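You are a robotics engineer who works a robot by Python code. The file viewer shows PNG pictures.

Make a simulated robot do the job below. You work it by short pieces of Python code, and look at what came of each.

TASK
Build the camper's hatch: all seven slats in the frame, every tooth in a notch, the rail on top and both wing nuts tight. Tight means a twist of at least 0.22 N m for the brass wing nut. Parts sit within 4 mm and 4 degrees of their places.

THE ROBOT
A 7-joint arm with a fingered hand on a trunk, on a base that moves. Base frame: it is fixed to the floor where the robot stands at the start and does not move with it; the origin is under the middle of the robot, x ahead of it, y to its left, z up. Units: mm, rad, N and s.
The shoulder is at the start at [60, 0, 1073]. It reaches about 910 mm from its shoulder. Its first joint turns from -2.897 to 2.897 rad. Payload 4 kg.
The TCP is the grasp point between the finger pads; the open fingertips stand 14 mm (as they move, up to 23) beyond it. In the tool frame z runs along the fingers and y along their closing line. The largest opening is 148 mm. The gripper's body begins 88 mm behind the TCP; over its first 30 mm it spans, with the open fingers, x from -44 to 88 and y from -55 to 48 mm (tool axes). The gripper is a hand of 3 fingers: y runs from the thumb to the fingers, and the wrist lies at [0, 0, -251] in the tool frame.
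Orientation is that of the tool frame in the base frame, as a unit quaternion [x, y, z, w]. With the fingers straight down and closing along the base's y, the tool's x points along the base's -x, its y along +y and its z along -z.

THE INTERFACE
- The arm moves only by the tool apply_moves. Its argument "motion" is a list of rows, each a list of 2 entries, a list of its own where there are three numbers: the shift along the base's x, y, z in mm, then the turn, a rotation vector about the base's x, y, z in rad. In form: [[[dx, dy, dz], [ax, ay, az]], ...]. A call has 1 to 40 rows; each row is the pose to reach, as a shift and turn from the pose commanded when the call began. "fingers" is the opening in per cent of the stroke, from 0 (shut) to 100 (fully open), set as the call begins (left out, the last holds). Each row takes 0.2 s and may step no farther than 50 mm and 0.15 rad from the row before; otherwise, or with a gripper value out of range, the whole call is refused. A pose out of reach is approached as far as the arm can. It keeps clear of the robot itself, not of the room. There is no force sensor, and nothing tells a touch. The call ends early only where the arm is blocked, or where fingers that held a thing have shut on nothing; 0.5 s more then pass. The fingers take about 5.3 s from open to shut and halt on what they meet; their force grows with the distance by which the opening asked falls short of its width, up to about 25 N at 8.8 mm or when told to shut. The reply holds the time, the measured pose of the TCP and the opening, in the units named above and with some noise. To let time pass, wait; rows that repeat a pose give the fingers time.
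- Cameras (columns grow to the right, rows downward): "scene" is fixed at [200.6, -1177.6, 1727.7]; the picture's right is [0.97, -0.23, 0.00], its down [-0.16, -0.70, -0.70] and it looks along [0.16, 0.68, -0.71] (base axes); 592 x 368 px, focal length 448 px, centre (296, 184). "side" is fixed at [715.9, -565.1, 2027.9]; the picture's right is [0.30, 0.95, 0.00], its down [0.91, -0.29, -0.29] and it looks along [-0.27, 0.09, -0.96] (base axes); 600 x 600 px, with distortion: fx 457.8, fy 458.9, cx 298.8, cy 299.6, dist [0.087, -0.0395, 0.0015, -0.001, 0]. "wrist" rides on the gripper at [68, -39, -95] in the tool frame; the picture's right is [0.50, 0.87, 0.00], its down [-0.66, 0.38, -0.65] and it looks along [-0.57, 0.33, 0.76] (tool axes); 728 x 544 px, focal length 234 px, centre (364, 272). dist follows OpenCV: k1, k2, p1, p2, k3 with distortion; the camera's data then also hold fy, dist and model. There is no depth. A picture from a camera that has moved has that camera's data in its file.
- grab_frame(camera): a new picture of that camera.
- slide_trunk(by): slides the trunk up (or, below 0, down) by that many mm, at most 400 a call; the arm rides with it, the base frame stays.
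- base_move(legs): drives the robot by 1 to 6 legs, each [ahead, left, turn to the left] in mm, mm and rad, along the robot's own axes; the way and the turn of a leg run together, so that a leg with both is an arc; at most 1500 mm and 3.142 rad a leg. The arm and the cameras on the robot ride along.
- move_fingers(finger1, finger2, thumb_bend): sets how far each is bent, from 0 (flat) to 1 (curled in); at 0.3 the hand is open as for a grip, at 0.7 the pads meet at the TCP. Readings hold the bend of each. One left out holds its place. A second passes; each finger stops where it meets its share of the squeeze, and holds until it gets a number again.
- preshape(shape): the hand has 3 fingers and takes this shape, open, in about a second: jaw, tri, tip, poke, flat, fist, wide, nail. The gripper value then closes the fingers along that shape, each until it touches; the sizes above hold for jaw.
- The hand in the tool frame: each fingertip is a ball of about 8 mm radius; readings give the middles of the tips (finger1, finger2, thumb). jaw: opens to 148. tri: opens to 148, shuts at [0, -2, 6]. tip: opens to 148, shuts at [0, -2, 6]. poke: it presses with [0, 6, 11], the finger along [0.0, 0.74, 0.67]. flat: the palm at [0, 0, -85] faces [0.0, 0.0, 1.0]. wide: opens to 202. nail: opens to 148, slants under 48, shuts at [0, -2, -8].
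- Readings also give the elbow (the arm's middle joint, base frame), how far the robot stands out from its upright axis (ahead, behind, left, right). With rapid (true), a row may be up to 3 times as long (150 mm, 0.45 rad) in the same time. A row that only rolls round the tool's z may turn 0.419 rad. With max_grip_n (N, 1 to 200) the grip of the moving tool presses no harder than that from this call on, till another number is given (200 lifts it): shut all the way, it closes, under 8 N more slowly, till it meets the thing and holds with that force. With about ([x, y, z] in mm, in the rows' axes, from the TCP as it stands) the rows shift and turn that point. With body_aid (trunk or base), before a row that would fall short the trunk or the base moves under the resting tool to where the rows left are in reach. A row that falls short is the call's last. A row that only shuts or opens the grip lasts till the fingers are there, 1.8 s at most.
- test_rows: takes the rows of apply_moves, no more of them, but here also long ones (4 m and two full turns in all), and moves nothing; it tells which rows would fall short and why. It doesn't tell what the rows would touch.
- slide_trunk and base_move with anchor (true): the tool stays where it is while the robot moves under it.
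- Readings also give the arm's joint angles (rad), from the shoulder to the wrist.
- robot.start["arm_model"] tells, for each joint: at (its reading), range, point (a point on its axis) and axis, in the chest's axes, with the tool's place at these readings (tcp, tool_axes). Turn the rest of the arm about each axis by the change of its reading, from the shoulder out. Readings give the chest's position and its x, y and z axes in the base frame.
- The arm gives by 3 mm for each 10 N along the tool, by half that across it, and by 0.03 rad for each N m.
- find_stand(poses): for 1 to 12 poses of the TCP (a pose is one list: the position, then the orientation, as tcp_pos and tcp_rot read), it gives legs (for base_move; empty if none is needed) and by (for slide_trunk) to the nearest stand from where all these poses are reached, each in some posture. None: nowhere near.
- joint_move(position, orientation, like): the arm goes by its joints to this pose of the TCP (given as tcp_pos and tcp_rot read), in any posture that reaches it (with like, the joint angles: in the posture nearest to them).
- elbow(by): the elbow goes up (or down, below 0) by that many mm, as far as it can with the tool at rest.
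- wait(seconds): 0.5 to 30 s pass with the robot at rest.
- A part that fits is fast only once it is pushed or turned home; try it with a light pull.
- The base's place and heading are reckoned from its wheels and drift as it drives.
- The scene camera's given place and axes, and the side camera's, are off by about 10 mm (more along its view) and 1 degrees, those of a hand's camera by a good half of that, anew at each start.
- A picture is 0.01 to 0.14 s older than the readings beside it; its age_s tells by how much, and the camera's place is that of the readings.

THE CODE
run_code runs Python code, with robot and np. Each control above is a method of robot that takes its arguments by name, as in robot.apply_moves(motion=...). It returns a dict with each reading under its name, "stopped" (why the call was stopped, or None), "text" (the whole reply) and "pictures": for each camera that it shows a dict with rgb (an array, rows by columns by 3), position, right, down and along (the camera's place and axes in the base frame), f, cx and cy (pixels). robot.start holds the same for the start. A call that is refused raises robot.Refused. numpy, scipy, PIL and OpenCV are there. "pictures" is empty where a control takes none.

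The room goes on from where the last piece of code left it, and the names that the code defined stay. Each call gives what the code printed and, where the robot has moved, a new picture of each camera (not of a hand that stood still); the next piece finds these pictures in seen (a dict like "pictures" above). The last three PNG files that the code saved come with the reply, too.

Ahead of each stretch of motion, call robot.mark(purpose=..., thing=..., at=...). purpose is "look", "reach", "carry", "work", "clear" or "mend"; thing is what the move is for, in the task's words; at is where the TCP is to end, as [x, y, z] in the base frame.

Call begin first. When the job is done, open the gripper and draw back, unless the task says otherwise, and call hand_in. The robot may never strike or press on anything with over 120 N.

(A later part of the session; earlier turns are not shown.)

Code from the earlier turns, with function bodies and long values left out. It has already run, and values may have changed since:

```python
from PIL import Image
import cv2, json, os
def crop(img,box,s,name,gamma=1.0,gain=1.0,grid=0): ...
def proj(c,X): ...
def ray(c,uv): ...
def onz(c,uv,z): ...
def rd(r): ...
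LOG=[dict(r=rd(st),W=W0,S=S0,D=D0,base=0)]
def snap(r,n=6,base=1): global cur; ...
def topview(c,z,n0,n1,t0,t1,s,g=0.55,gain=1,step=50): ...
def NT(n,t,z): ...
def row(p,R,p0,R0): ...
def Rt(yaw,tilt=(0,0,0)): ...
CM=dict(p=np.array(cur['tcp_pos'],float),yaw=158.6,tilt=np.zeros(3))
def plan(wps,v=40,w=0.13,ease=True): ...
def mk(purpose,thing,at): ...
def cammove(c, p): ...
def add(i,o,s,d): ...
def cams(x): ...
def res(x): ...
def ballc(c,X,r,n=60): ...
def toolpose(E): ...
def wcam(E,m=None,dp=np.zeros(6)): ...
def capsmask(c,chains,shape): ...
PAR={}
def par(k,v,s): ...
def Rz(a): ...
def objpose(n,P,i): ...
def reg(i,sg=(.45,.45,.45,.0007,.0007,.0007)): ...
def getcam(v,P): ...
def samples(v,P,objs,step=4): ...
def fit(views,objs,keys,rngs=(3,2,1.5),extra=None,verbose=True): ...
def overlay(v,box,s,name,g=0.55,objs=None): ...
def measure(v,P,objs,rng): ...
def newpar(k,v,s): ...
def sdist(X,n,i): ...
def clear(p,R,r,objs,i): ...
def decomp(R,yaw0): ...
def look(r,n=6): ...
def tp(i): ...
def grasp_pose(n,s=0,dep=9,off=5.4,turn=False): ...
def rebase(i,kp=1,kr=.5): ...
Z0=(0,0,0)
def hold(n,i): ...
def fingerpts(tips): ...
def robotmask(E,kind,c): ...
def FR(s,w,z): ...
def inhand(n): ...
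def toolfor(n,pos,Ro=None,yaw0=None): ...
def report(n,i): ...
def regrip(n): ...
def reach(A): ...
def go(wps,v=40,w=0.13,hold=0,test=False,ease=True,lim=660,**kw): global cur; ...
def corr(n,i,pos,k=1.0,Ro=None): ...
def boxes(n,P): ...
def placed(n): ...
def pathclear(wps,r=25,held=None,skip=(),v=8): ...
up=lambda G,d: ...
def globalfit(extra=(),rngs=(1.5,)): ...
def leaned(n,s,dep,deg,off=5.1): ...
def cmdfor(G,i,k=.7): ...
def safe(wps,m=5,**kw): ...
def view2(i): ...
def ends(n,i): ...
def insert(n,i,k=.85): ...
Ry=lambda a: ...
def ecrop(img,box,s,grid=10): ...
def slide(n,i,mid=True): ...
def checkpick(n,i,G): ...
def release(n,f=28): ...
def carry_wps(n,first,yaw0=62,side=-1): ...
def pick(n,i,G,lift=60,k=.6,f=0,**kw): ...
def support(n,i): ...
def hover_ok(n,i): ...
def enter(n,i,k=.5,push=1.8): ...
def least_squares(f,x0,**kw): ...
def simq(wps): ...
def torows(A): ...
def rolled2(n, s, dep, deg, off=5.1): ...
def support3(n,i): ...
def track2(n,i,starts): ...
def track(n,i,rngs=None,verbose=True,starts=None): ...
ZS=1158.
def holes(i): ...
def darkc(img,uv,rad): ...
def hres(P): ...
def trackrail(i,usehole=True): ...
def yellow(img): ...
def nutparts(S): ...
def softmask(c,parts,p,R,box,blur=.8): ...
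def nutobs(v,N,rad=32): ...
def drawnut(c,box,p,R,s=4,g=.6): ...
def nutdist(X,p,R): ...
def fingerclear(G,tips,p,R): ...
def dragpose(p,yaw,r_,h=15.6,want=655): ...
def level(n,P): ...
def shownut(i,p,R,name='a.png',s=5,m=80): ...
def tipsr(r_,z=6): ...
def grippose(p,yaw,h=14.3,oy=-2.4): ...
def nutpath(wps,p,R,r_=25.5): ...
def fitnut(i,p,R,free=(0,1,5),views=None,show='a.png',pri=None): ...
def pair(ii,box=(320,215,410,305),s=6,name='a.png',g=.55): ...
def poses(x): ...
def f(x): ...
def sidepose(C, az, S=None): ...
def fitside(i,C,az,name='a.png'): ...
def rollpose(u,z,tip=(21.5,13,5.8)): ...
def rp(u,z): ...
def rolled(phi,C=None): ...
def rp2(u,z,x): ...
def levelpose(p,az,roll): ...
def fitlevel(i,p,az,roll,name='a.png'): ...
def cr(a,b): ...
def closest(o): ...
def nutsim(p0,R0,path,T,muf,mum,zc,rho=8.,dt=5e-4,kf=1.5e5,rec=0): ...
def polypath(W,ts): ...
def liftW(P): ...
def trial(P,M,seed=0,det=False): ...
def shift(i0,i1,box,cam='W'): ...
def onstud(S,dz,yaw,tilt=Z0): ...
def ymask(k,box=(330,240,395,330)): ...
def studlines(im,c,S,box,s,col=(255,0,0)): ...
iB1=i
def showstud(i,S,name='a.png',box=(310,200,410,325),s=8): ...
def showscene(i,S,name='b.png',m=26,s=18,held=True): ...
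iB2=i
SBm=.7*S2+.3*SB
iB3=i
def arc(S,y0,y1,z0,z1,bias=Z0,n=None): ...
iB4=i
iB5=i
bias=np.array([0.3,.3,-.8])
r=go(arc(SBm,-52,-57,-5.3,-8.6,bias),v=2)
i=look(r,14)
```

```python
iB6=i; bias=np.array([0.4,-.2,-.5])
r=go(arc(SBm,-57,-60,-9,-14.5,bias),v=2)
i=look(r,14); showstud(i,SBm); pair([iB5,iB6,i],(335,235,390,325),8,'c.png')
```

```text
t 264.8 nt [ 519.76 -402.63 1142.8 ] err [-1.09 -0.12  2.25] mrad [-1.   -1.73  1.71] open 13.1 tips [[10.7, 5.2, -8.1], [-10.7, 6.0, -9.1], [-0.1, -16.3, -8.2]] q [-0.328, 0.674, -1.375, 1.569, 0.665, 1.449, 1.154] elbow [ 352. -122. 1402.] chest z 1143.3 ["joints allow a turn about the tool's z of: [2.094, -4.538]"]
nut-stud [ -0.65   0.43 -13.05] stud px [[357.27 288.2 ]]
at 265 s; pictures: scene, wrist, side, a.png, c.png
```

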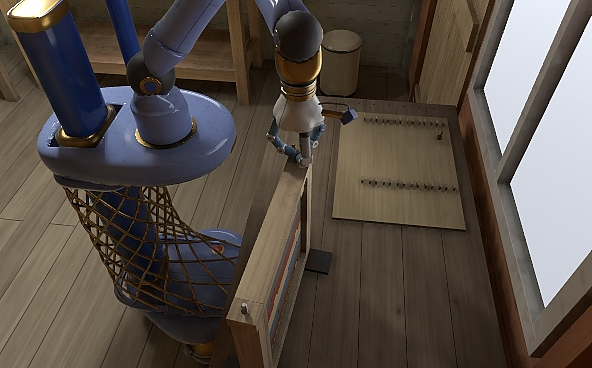

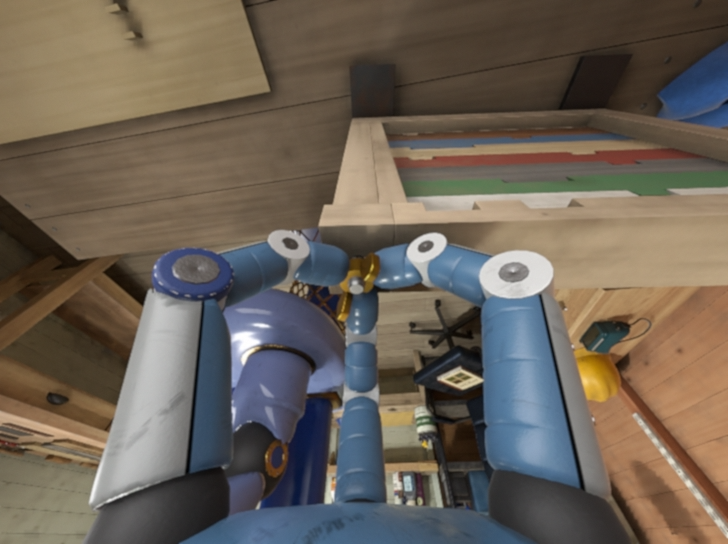

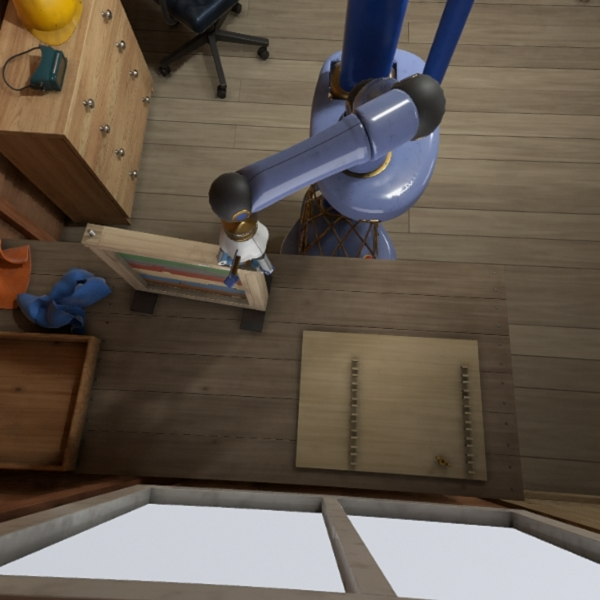

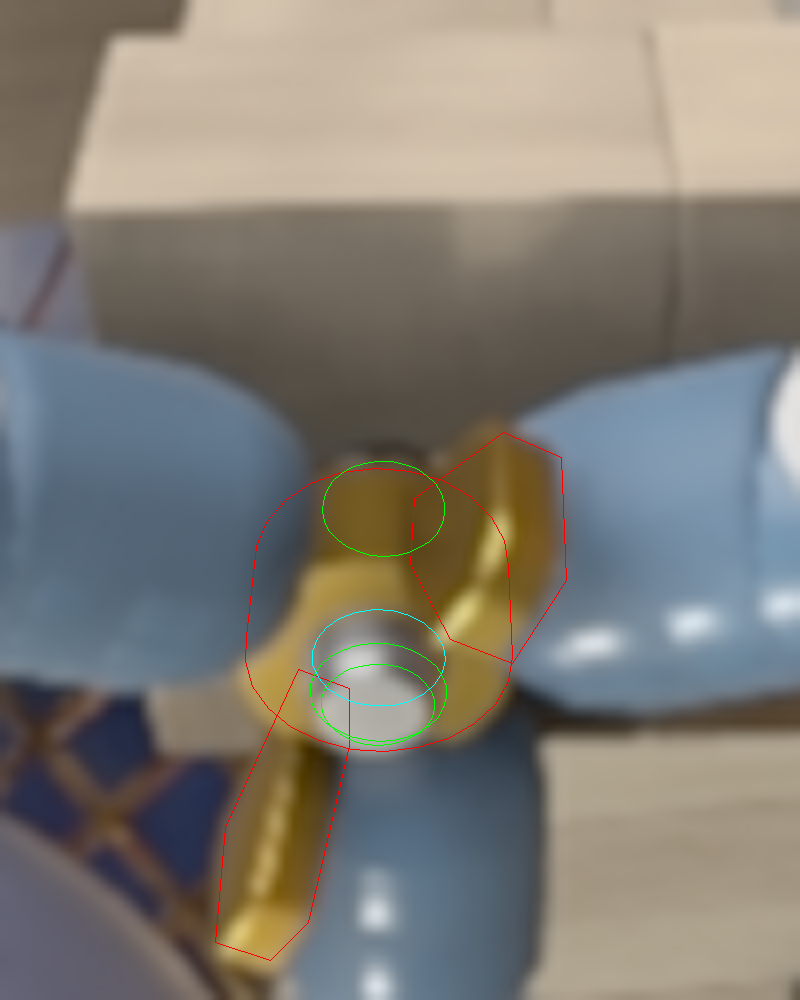

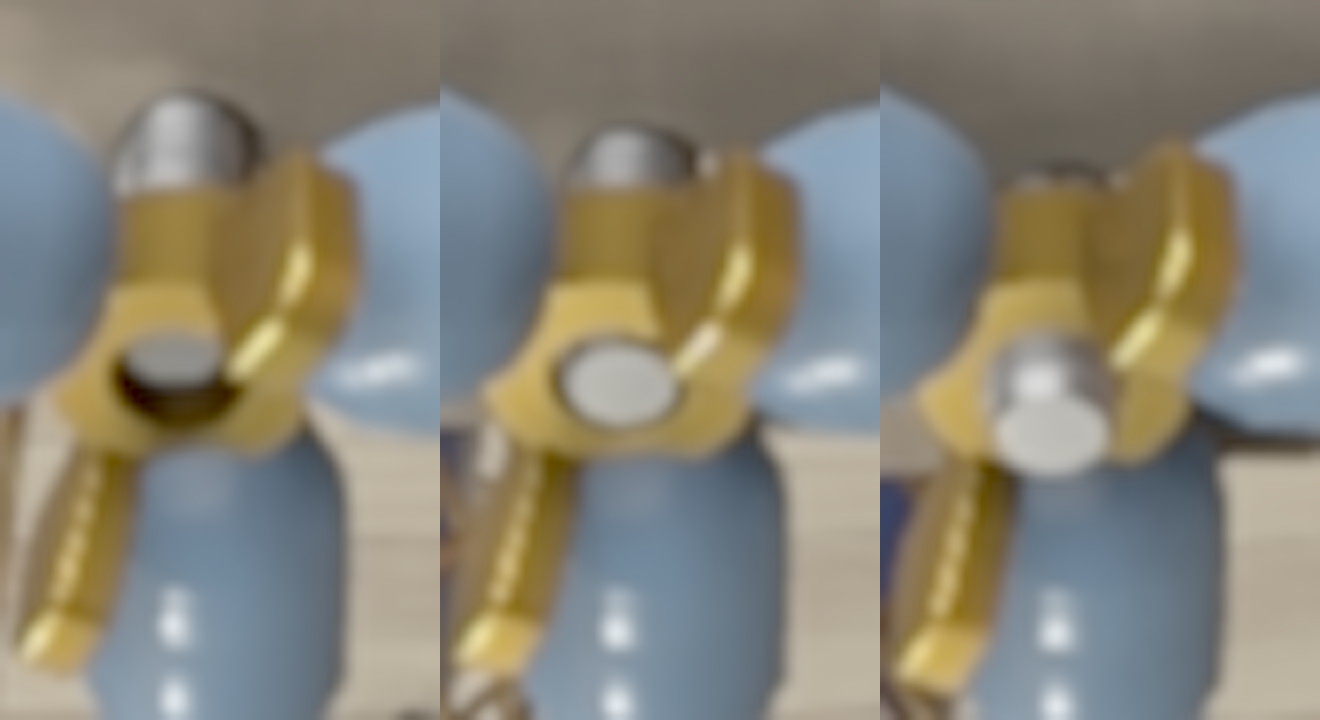

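```python
iB7=i; bias=np.array([0.4,-.2,-.5])
r=go(arc(SBm,-60,-172,-14.5,-14.6,bias),w=.26)
i=look(r,14); showstud(i,SBm); pair([iB6,iB7,i],(335,235,390,325),8,'c.png')
```

```text
t 267.1 nt [ 520.56 -398.26 1141.8 ] err [ 1.13 -0.25  1.35] mrad [-6.26  3.57  0.42] open 13.2 tips [[10.4, 5.8, -8.8], [-12.1, 7.3, -9.5], [0.2, -14.5, -8.0]] q [-0.356, 0.991, -1.726, 1.58, 0.984, 1.688, 2.89] elbow [ 412.  -97. 1336.] chest z 1141.9 ["joints allow a turn about the tool's z of: [0.175, -6.283]"]
nut-stud [  0.77   0.61 -13.61] stud px [[356.97 288.68]]
at 267 s; pictures: scene, wrist, side, a.png, c.png
```

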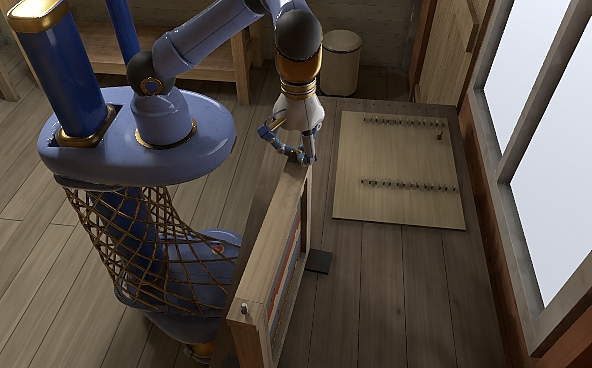

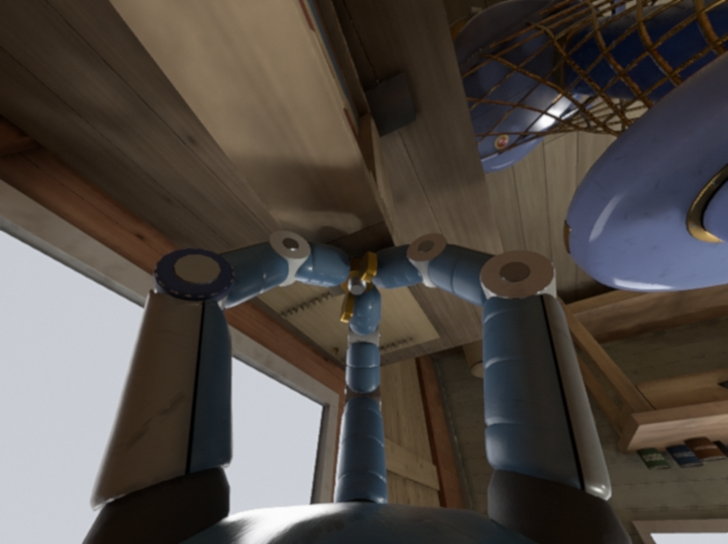

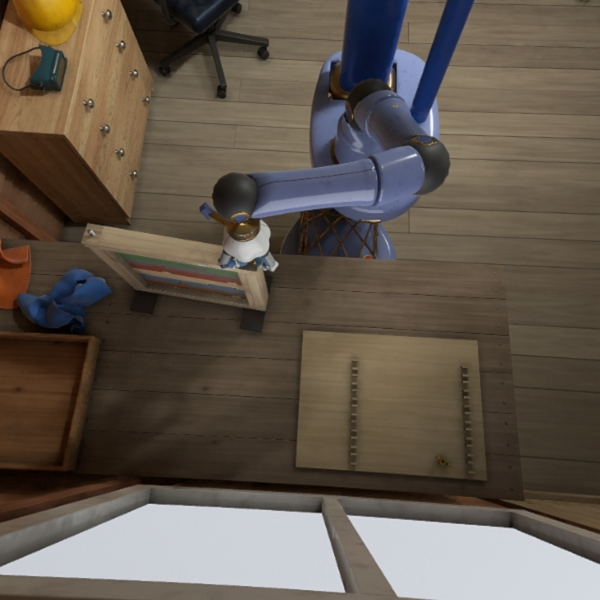

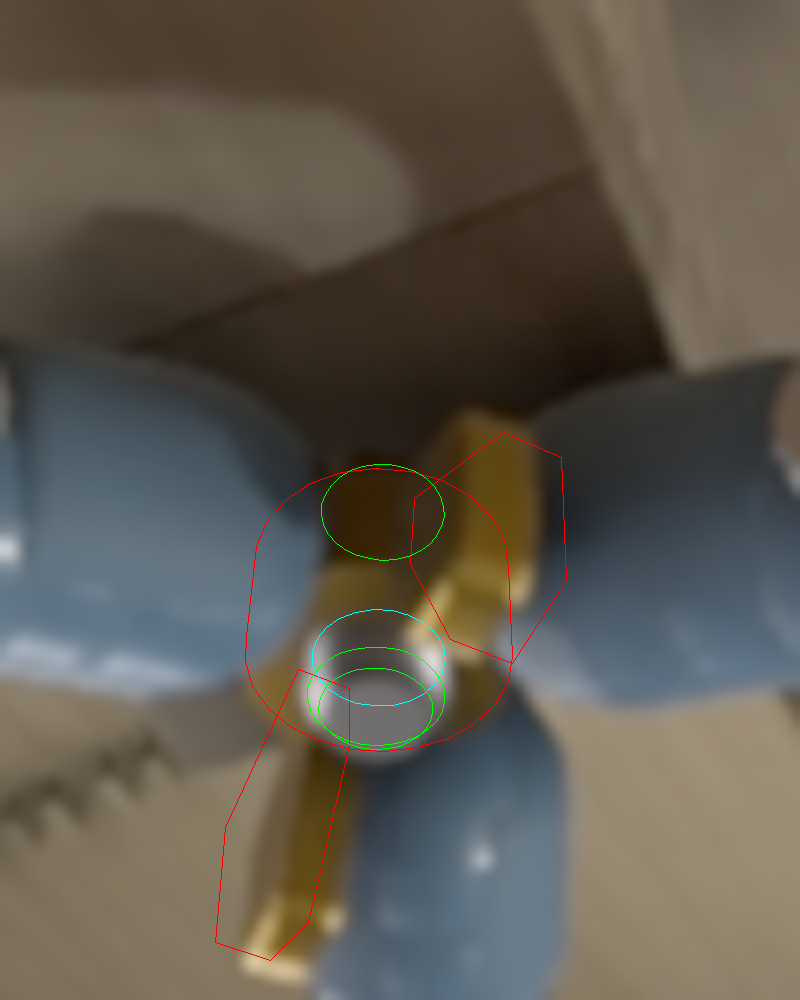

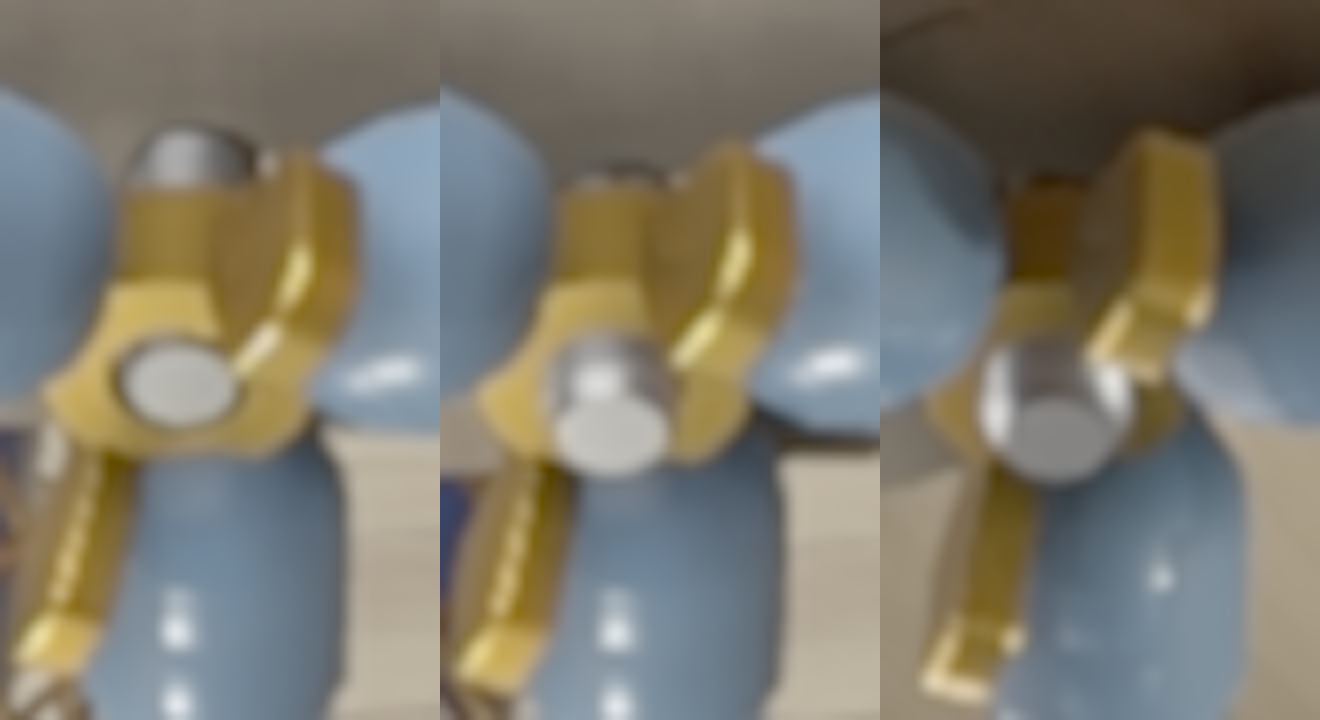

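```python
iB8=i
def nutang(i,S,z,a0,show=None,free=(0,1,5)):
    p,R=fitnut(i,np.r_[S[:2],z],Rz(np.radians(a0)),free=free,pri=[1]*len(free),show=show); a=np.degrees(np.arctan2(R[1,0],R[0,0])); return a0+(a-a0+90)%180-90
aN=nutang(i,SBm,ZS-13.5,-172+8); print(aN)
gp=np.array([0,-2.,-2.45]); gR=Rt(0,Z0).T; bias=np.array([0,0,-.7])
r=go([(CM['p'],None,None)],fingers=29.5)
y1=aN+360-4
r=go([(SBm+[0,0,-15.5]+bias,-100,Z0),(SBm+[0,0,-15.5]+bias,120,Z0),(onstud(SBm,-13.6,y1)[0]+bias,y1,Z0)],w=.4)
i=look(r,14); aN=nutang(i,SBm,ZS-13.5,aN+360,'a.png'); print(aN); pair([iB7,iB8,i],(335,235,390,325),8,'c.png')
```

```text
fit [ 2.45  1.97 -0.17] cost 193.2 174.7
-164.475125974045
t 268.6 nt [ 519.64 -398.93 1141.3 ] err [ 0.03 -0.55  0.85] mrad [-4.41  5.71  2.56] open 43.0 tips [[25.8, 15.0, -8.1], [-25.6, 14.9, -8.0], [0.6, -29.6, -8.2]] q [-0.356, 0.991, -1.724, 1.581, 0.983, 1.688, 2.889] elbow [ 411.  -96. 1330.] chest z 1141.9 ["joints allow a turn about the tool's z of: [0.175, -6.283]"]
t 272.7 nt [ 518.95 -398.23 1142.  ] err [-0.86  0.18  0.75] mrad [ 2.19 -1.79 -4.8 ] open 43.0 tips [[25.8, 15.0, -8.1], [-25.6, 14.9, -8.0], [0.6, -29.6, -8.2]] q [0.194, 0.325, -0.459, 1.576, 0.148, 1.276, -2.819] elbow [ 269. -199. 1452.] chest z 1142.3 ["joints allow a turn about the tool's z of: [6.283, -0.175]"]
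fit [-0.24  0.35 -0.02] cost 369.9 358.5
195.47593181408865
at 273 s; pictures: scene, wrist, side, a.png, c.png
```

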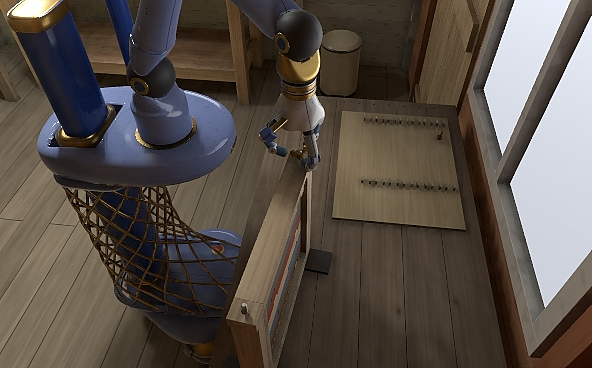

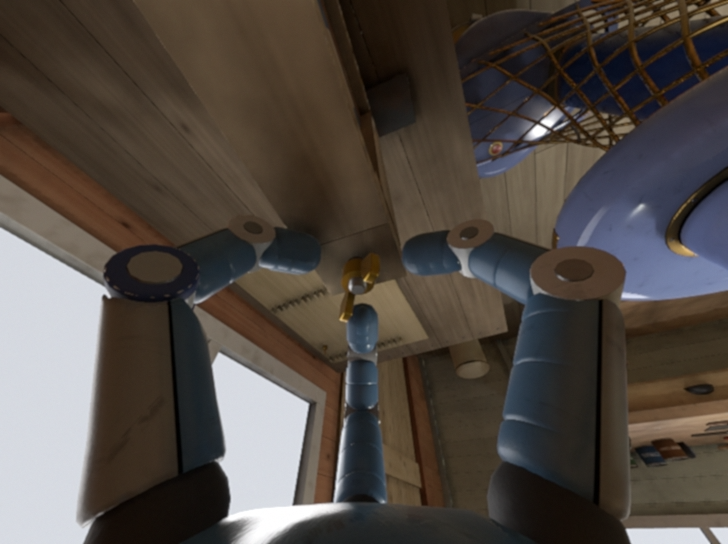

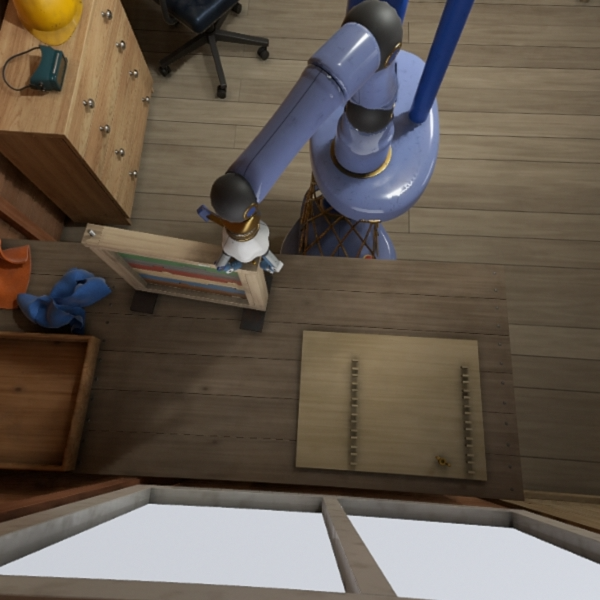

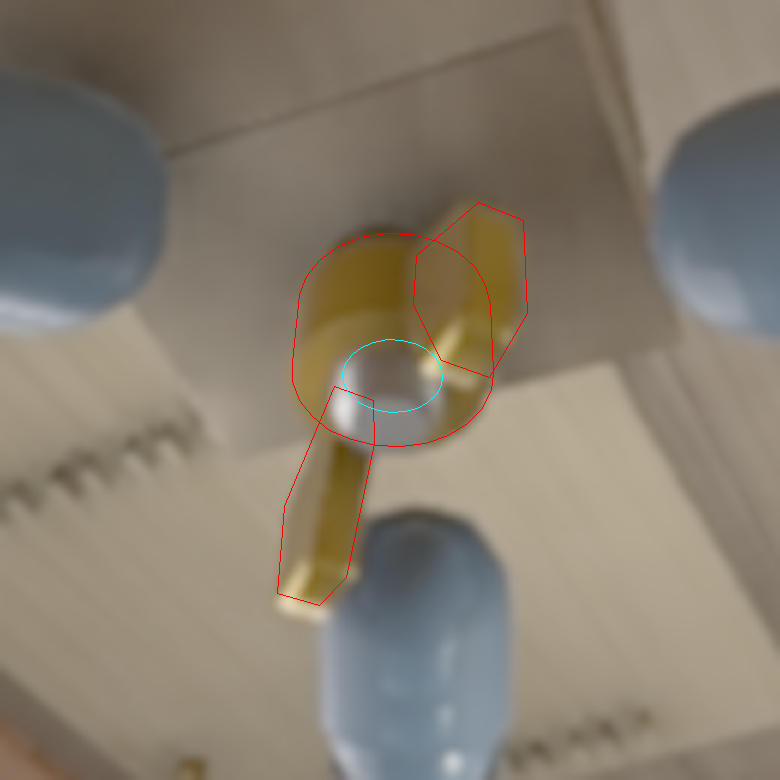

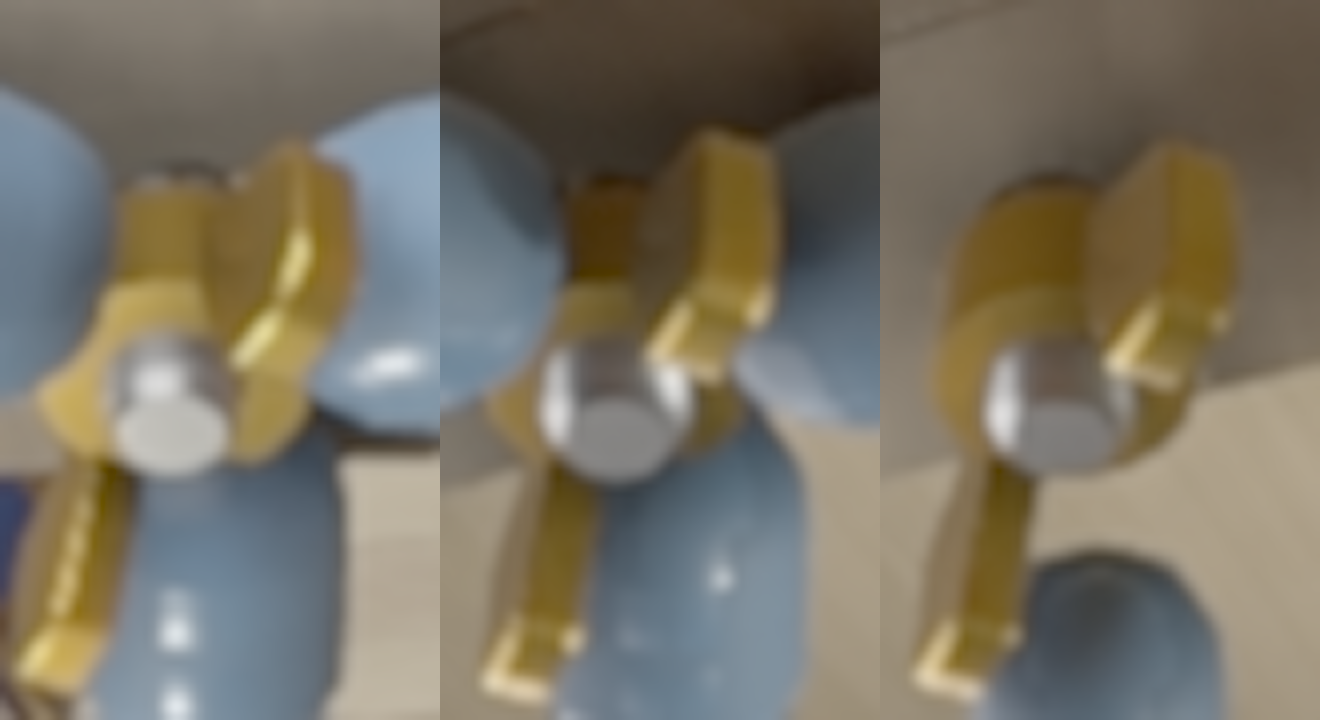

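```python
iB9=i; gp=np.array([-.6,-2.,-2.45]); bias=np.array([0,0,-.7])
r=go([(CM['p'],None,None)],fingers=0,max_grip_n=5)
r=go(arc(SBm,CM['yaw'],-172,-14.3,-15.8,bias),w=.36)
i=look(r,14); showstud(i,SBm); pair([iB8,iB9,i],(335,235,390,325),8,'c.png')
```

```text
t 274.8 nt [ 518.89 -398.36 1141.5 ] err [-0.96  0.08  0.25] mrad [ 2.19 -1.79 -4.8 ] open 12.4 tips [[11.3, 5.5, -10.3], [-12.0, 7.8, -8.5], [0.4, -15.4, -7.6]] q [0.194, 0.325, -0.459, 1.576, 0.148, 1.274, -2.819] elbow [ 267. -199. 1451.] chest z 1142.3 ["joints allow a turn about the tool's z of: [6.283, -0.175]"]
t 279.2 nt [ 518.11 -397.16 1140.1 ] err [-0.78  1.54  1.05] mrad [-5.98 -0.42 -3.56] open 11.4 tips [[10.2, 6.2, -7.9], [-11.9, 7.9, -7.8], [-0.4, -16.0, -8.2]] q [-0.36, 0.99, -1.726, 1.59, 0.984, 1.682, 2.89] elbow [ 414.  -93. 1332.] chest z 1142.2 ["joints allow a turn about the tool's z of: [0.175, -6.283]"]
nut-stud [ -0.74   0.93 -15.58] stud px [[354.97 292.87]]
at 279 s; pictures: scene, wrist, side, a.png, c.png
```

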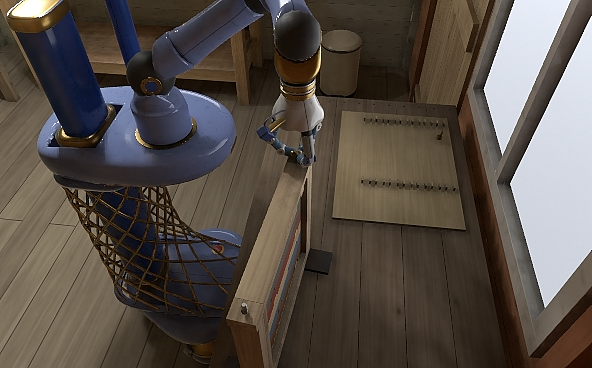

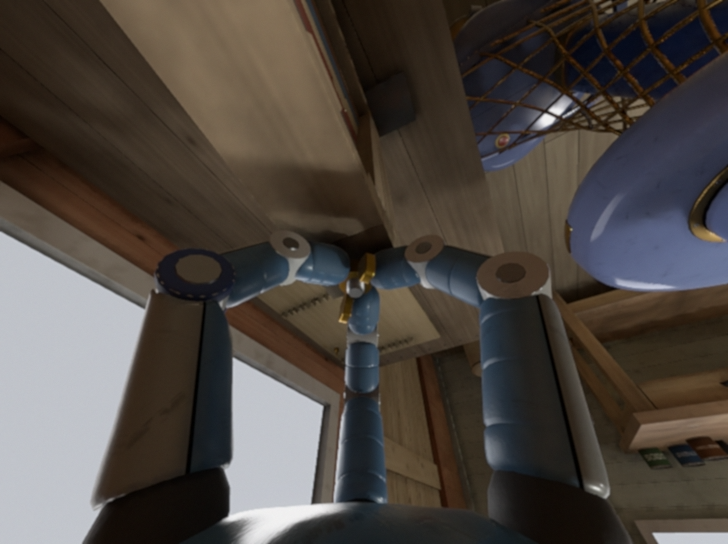

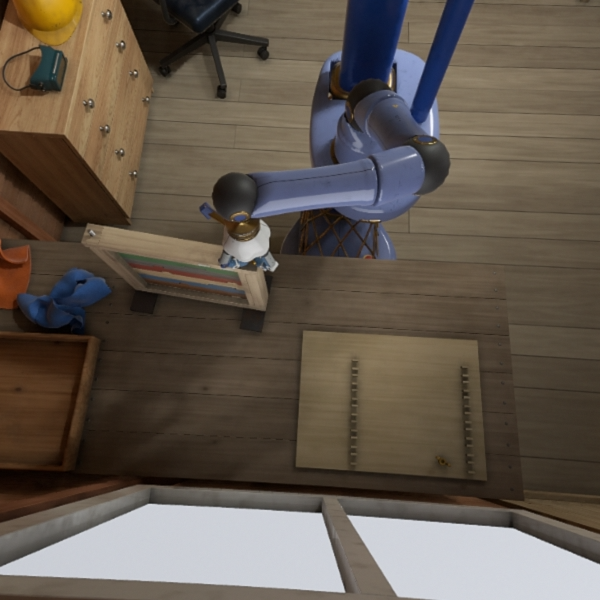

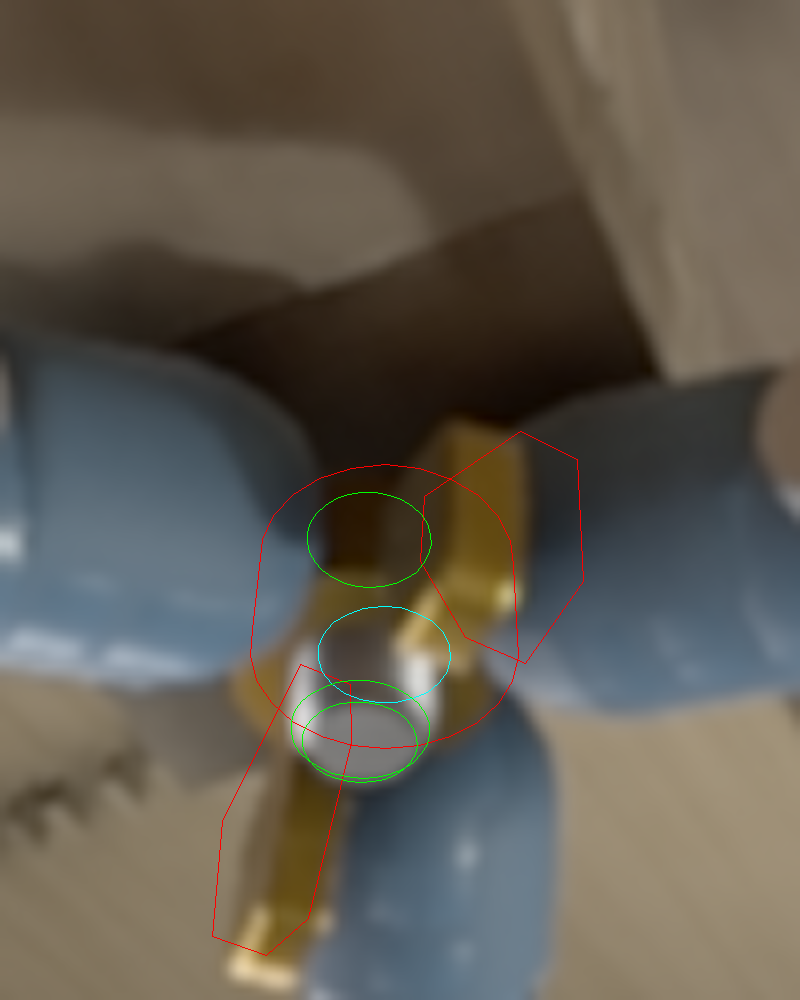

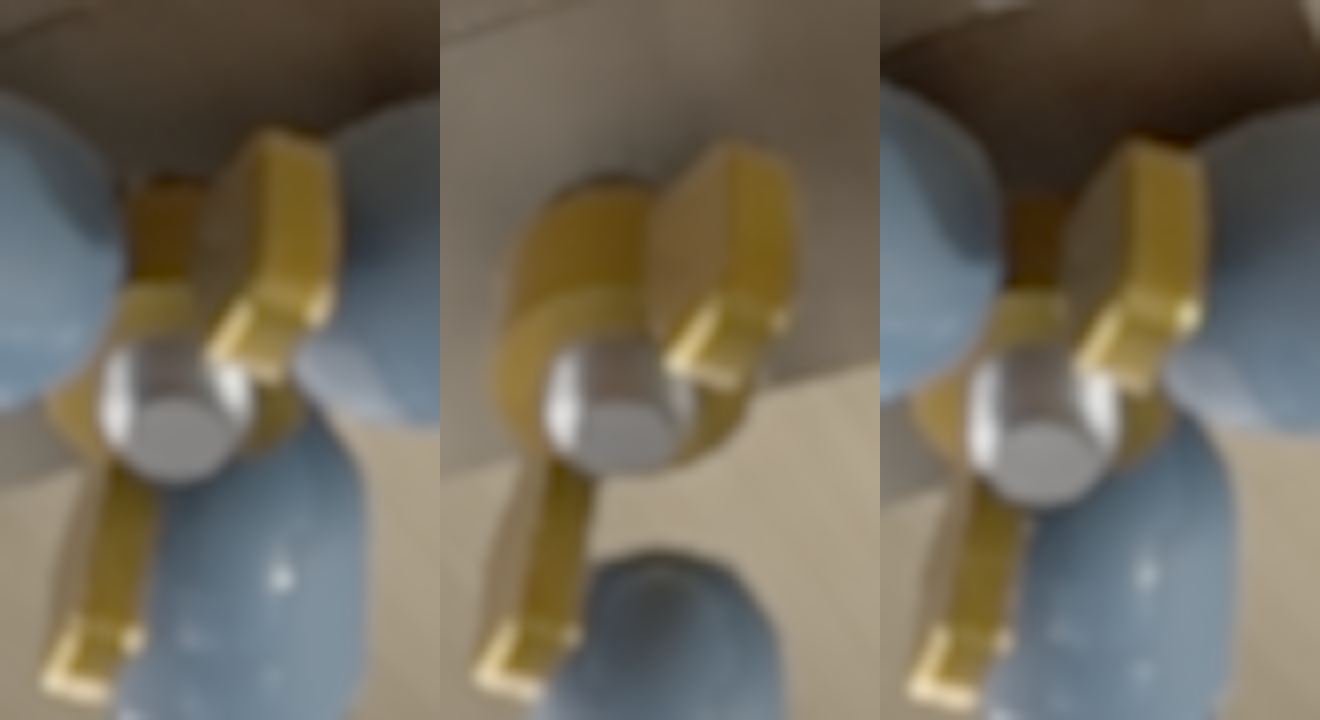

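```python
iB10=i
print('stud',shift(iB8,i,(349,284,366,298)),'wing',shift(iB8,i,(364,250,380,280)),'far wing',shift(iB8,i,(338,316,355,326)),'hub',shift(iB8,i,(350,266,359,276)))
c=getcam(('W',i),PAR); print(proj(c,SBm)-proj(c,SBm-[0,0,1]))
```

```text
stud (array([-1.64,  2.85]), 0.996) wing (array([-1.49,  1.25]), 0.989) far wing (array([-1.53,  0.69]), 0.976) hub (array([-0.39,  1.05]), 0.987)
[[-0.07  1.57]]
at 279 s; pictures: none, as the robot has not moved
```

```python
def rewind(S,y1,z):
    y0=CM['yaw']; go([(CM['p'],None,None)],fingers=29); zc=S+[0,0,z-2.45+.6]+bias
    return go([(zc,y0+.2*(y1-y0),Z0),(zc,y0+.8*(y1-y0),Z0),(onstud(S,z,y1)[0]+bias,y1,Z0)],w=.405)
def grip(n=5): return go([(CM['p'],None,None)],fingers=0,max_grip_n=n)
gp=np.array([-.4,-2.,-2.45])
rewind(SBm,189,-15); grip()
r=go(arc(SBm,189,-172,-15,-16.2,bias),w=.4)
i=look(r,14); iB11=i; showstud(i,SBm); pair([iB8,iB10,i],(335,235,390,325),8,'c.png')
def feed(a,b):
    s=shift(a,b,(347,286,365,302)); w=shift(a,b,(362,250,379,281)); f=shift(a,b,(337,316,354,327)); print('stud',s,'wing',w,'far',f,'feed mm',(s[0][1]-.5*(w[0][1]+f[0][1]))/1.57)
feed(iB10,i)
```

```text
t 280.5 nt [ 518.07 -397.6  1139.9 ] err [-0.98  1.14  0.85] mrad [-3.99 -0.28  0.42] open 46.7 tips [[24.7, 15.3, -7.5], [-25.5, 15.6, -8.3], [0.3, -29.6, -8.0]] q [-0.358, 0.99, -1.724, 1.588, 0.984, 1.682, 2.887] elbow [ 414.  -93. 1332.] chest z 1142.2 ["joints allow a turn about the tool's z of: [0.175, -6.283]"]
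t 284.5 nt [ 520.72 -398.95 1141.1 ] err [ 0.85 -1.07  1.25] mrad [-2.15  1.84 -0.93] open 42.7 tips [[26.2, 14.5, -7.5], [-27.0, 14.0, -8.8], [0.3, -29.6, -8.0]] q [0.175, 0.328, -0.483, 1.576, 0.154, 1.276, -2.782] elbow [ 269. -199. 1452.] chest z 1141.6 ["joints allow a turn about the tool's z of: [6.283, -0.175]"]
t 286.7 nt [ 520.42 -398.74 1140.9 ] err [ 0.65 -0.77  1.05] mrad [-4.14  1.68 -2.92] open 11.6 tips [[11.3, 6.2, -8.0], [-11.7, 7.4, -8.2], [-0.2, -15.1, -8.6]] q [0.173, 0.326, -0.483, 1.578, 0.154, 1.274, -2.779] elbow [ 269. -199. 1452.] chest z 1141.6 ["joints allow a turn about the tool's z of: [6.283, -0.175]"]
t 290.8 nt [ 518.88 -398.9  1140.1 ] err [-0.88 -0.38  1.45] mrad [-5.7  -4.41 -5.56] open 11.5 tips [[9.9, 6.4, -8.3], [-10.7, 7.0, -7.3], [-0.2, -15.1, -8.6]] q [-0.351, 1.002, -1.731, 1.585, 0.997, 1.695, 2.885] elbow [ 413.  -95. 1329.] chest z 1142.1 ["joints allow a turn about the tool's z of: [0.175, -6.283]"]
nut-stud [ -0.42   0.22 -15.85] stud px [[356.86 293.43]]
stud (array([0.78, 0.52]), 0.994) wing (array([ 0.67, -1.37]), 0.989) far (array([ 1.09, -1.51]), 0.968) feed mm 1.2484076433121019
at 291 s; pictures: scene, wrist, side, a.png, c.png
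```

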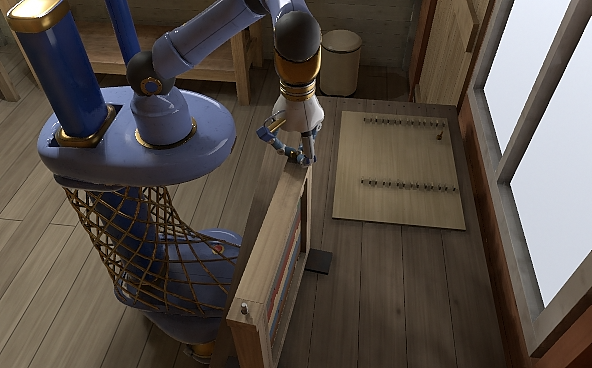

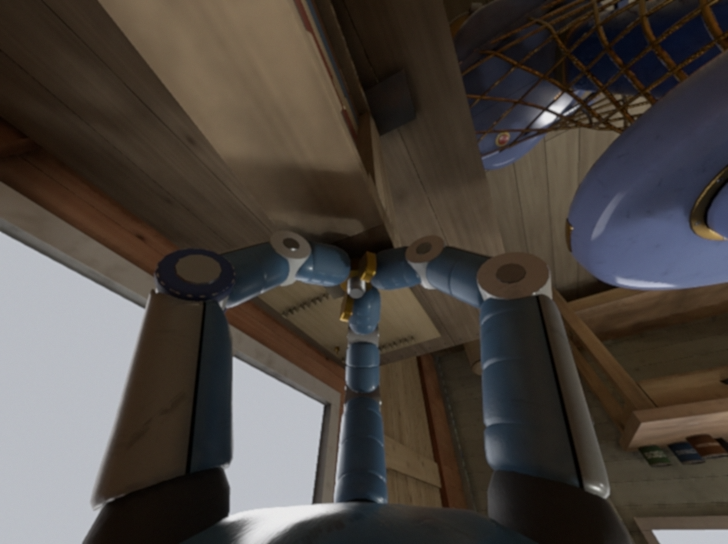

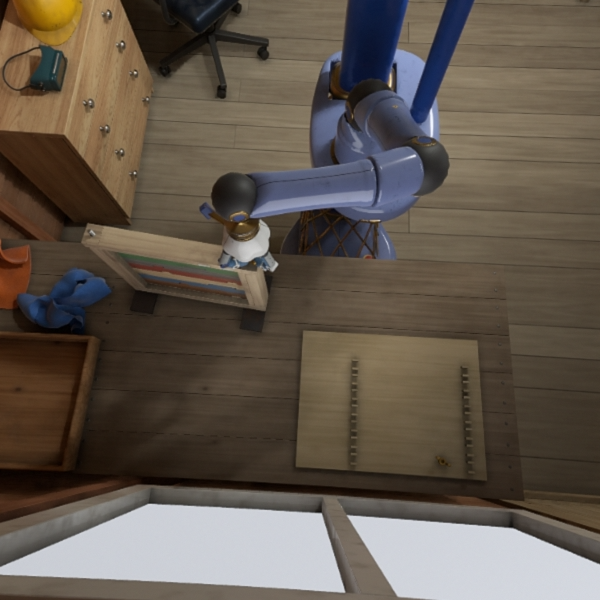

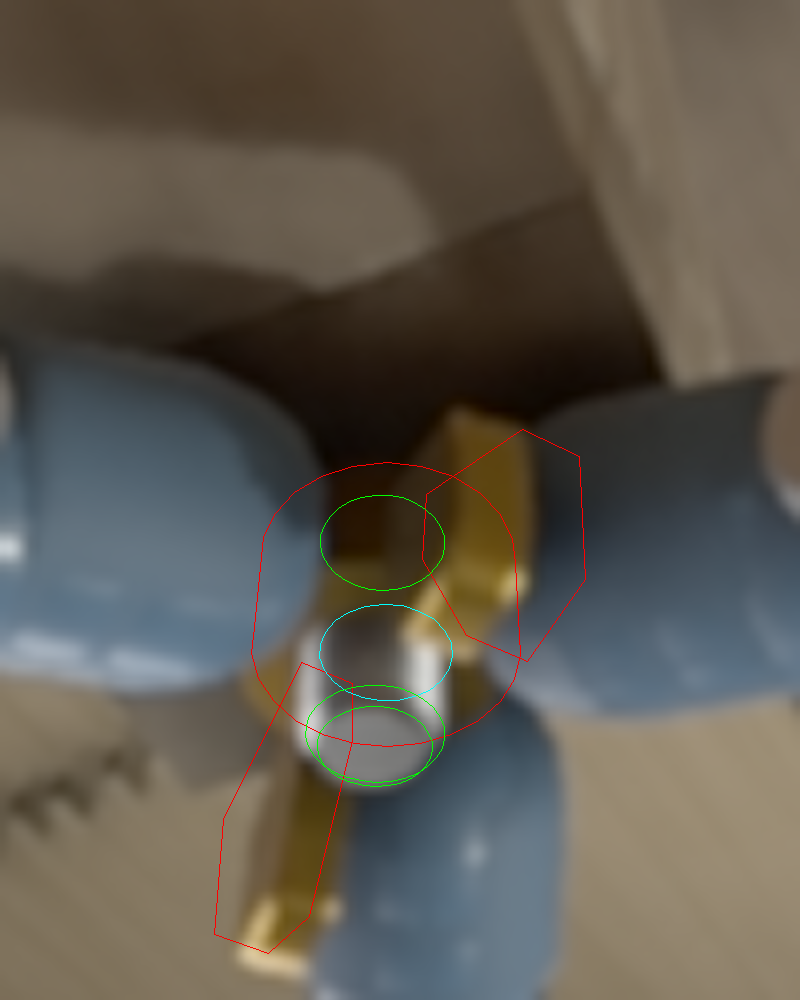

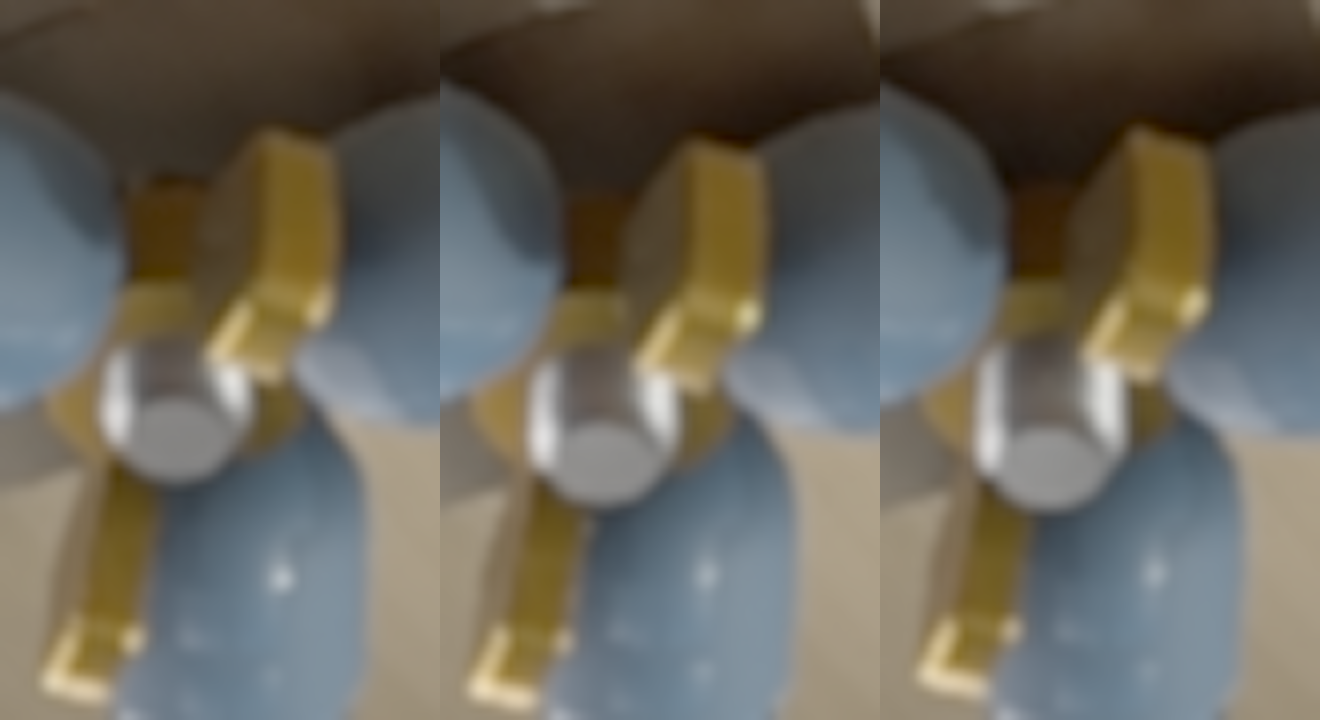

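```python
def edgeoff(i,A,B,n=14,rng_=3.):
    # subpixel edge points near the projected segment A-B in wrist view i
    c=getcam(('W',i),PAR); X=A+(B-A)*np.linspace(0,1,n)[:,None]; uv=proj(c,X); d=uv[-1]-uv[0]; nn=np.array([-d[1],d[0]])/np.linalg.norm(d); s=np.arange(-rng_,rng_+.01,.1); im=c['rgb'].astype(np.float32)
    P=uv[:,None]+s[:,None]*nn-.5; pr=cv2.remap(im,P[...,0].astype(np.float32),P[...,1].astype(np.float32),cv2.INTER_CUBIC).mean(0); g=np.linalg.norm(pr[8:]-pr[:-8],axis=1); k=g.argmax(); return c,uv.mean(0)+s[k+4]*nn,s[k+4],g[k]
ims=[]
for k in (iB1,iB2,iB7,iB9):
    c=getcam(('W',k),PAR); box=(290,175,420,305); im=crop(c['rgb'],box,5,None,.6); Q=np.array([FR(140,-22.4,1139.7),FR(184,-22.4,1139.7),FR(184,22.2,1139.7),FR(140,22.2,1139.7)])
    for u in proj(c,Q): cv2.circle(im,tuple(((u-box[:2])*5).astype(int)),2,(255,0,0),-1)
    ims.append(im)
Image.fromarray(np.vstack([np.hstack(ims[:2]),np.hstack(ims[2:])])).save('a.png')
studpx={iB1:(357.9,246.9),iB2:(357.9,249.1),iB6:(357.6,282.7),iB7:(356.6,289.0),iB9:(357.9,289.0)}
segs={'far':(FR(110,-22.4,1139.7),FR(182,-22.4,1139.7)),'near':(FR(110,22.2,1139.7),FR(182,22.2,1139.7)),'end':(FR(184,-20,1139.7),FR(184,20,1139.7))}
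for k,px in studpx.items():
    c=getcam(('W',k),PAR); dS=onz(c,px,ZS)-SBm; m=robotmask(LOG[k],'W',c)
    for nm,(A,B) in segs.items():
        o=[]
        for a in np.arange(0,1,.2):
            A_,B_=A+(B-A)*a,A+(B-A)*(a+.2); c_,u,s_,g=edgeoff(k,A_+dS,B_+dS); X=onz(c,u,1139.7)-dS; e=np.cross(B-A,[0,0,1.]); e/=np.linalg.norm(e); d=ray(c,u)
            o.append('%5.2f(%4.2f,%2.0f)'%((X-A)@e,d@e/d[2],g) if m[int(u[1]),int(u[0])]<.5 else '      --      ')
        print(k,nm,' '.join(o))
```

```text
85 far       --             --             --             --             --      
85 near  0.98(-0.44, 8)  0.61(-0.44, 9)  0.98(-0.44, 7)  0.85(-0.44, 7)  0.79(-0.44,11)
85 end       --        0.07(-0.08, 9) -0.00(-0.08,13) -1.18(-0.07, 6) -0.00(-0.08, 2)
86 far  0.57(-0.45, 2)  0.61(-0.45, 3)  1.44(-0.46, 4)  1.74(-0.46, 5)       --      
86 near -0.65(-0.09,13)  0.85(-0.10,12)  0.86(-0.10, 8) -0.80(-0.09, 6) -1.10(-0.08, 9)
86 end       --        2.14(-0.70,21)       --             --             --      
90 far  0.53(0.55,50)  0.69(0.55,59)  0.64(0.55,56)  0.69(0.55,51)  0.74(0.55,56)
90 near       --             --             --             --             --      
90 end  0.05(-0.19,24)       --             --             --             --      
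91 far  0.88(0.57,51)  0.78(0.57,58)  0.78(0.57,54)  0.89(0.57,45)  0.89(0.57,53)
91 near       --             --             --             --             --      
91 end -0.34(-0.23,11)       --             --             --             --      
93 far  0.93(-0.56,10)  0.91(-0.56,13)       --             --        1.65(-0.57, 8)
93 near -0.18(-0.07,18) -0.52(-0.07,11) -1.13(-0.06,11) -1.23(-0.06,14)       --      
93 end  1.59(-0.95, 8)  0.00(-0.93, 9) -1.22(-0.92,11)  0.23(-0.93,37)  0.37(-0.94,16)
at 291 s; pictures: a.png
```

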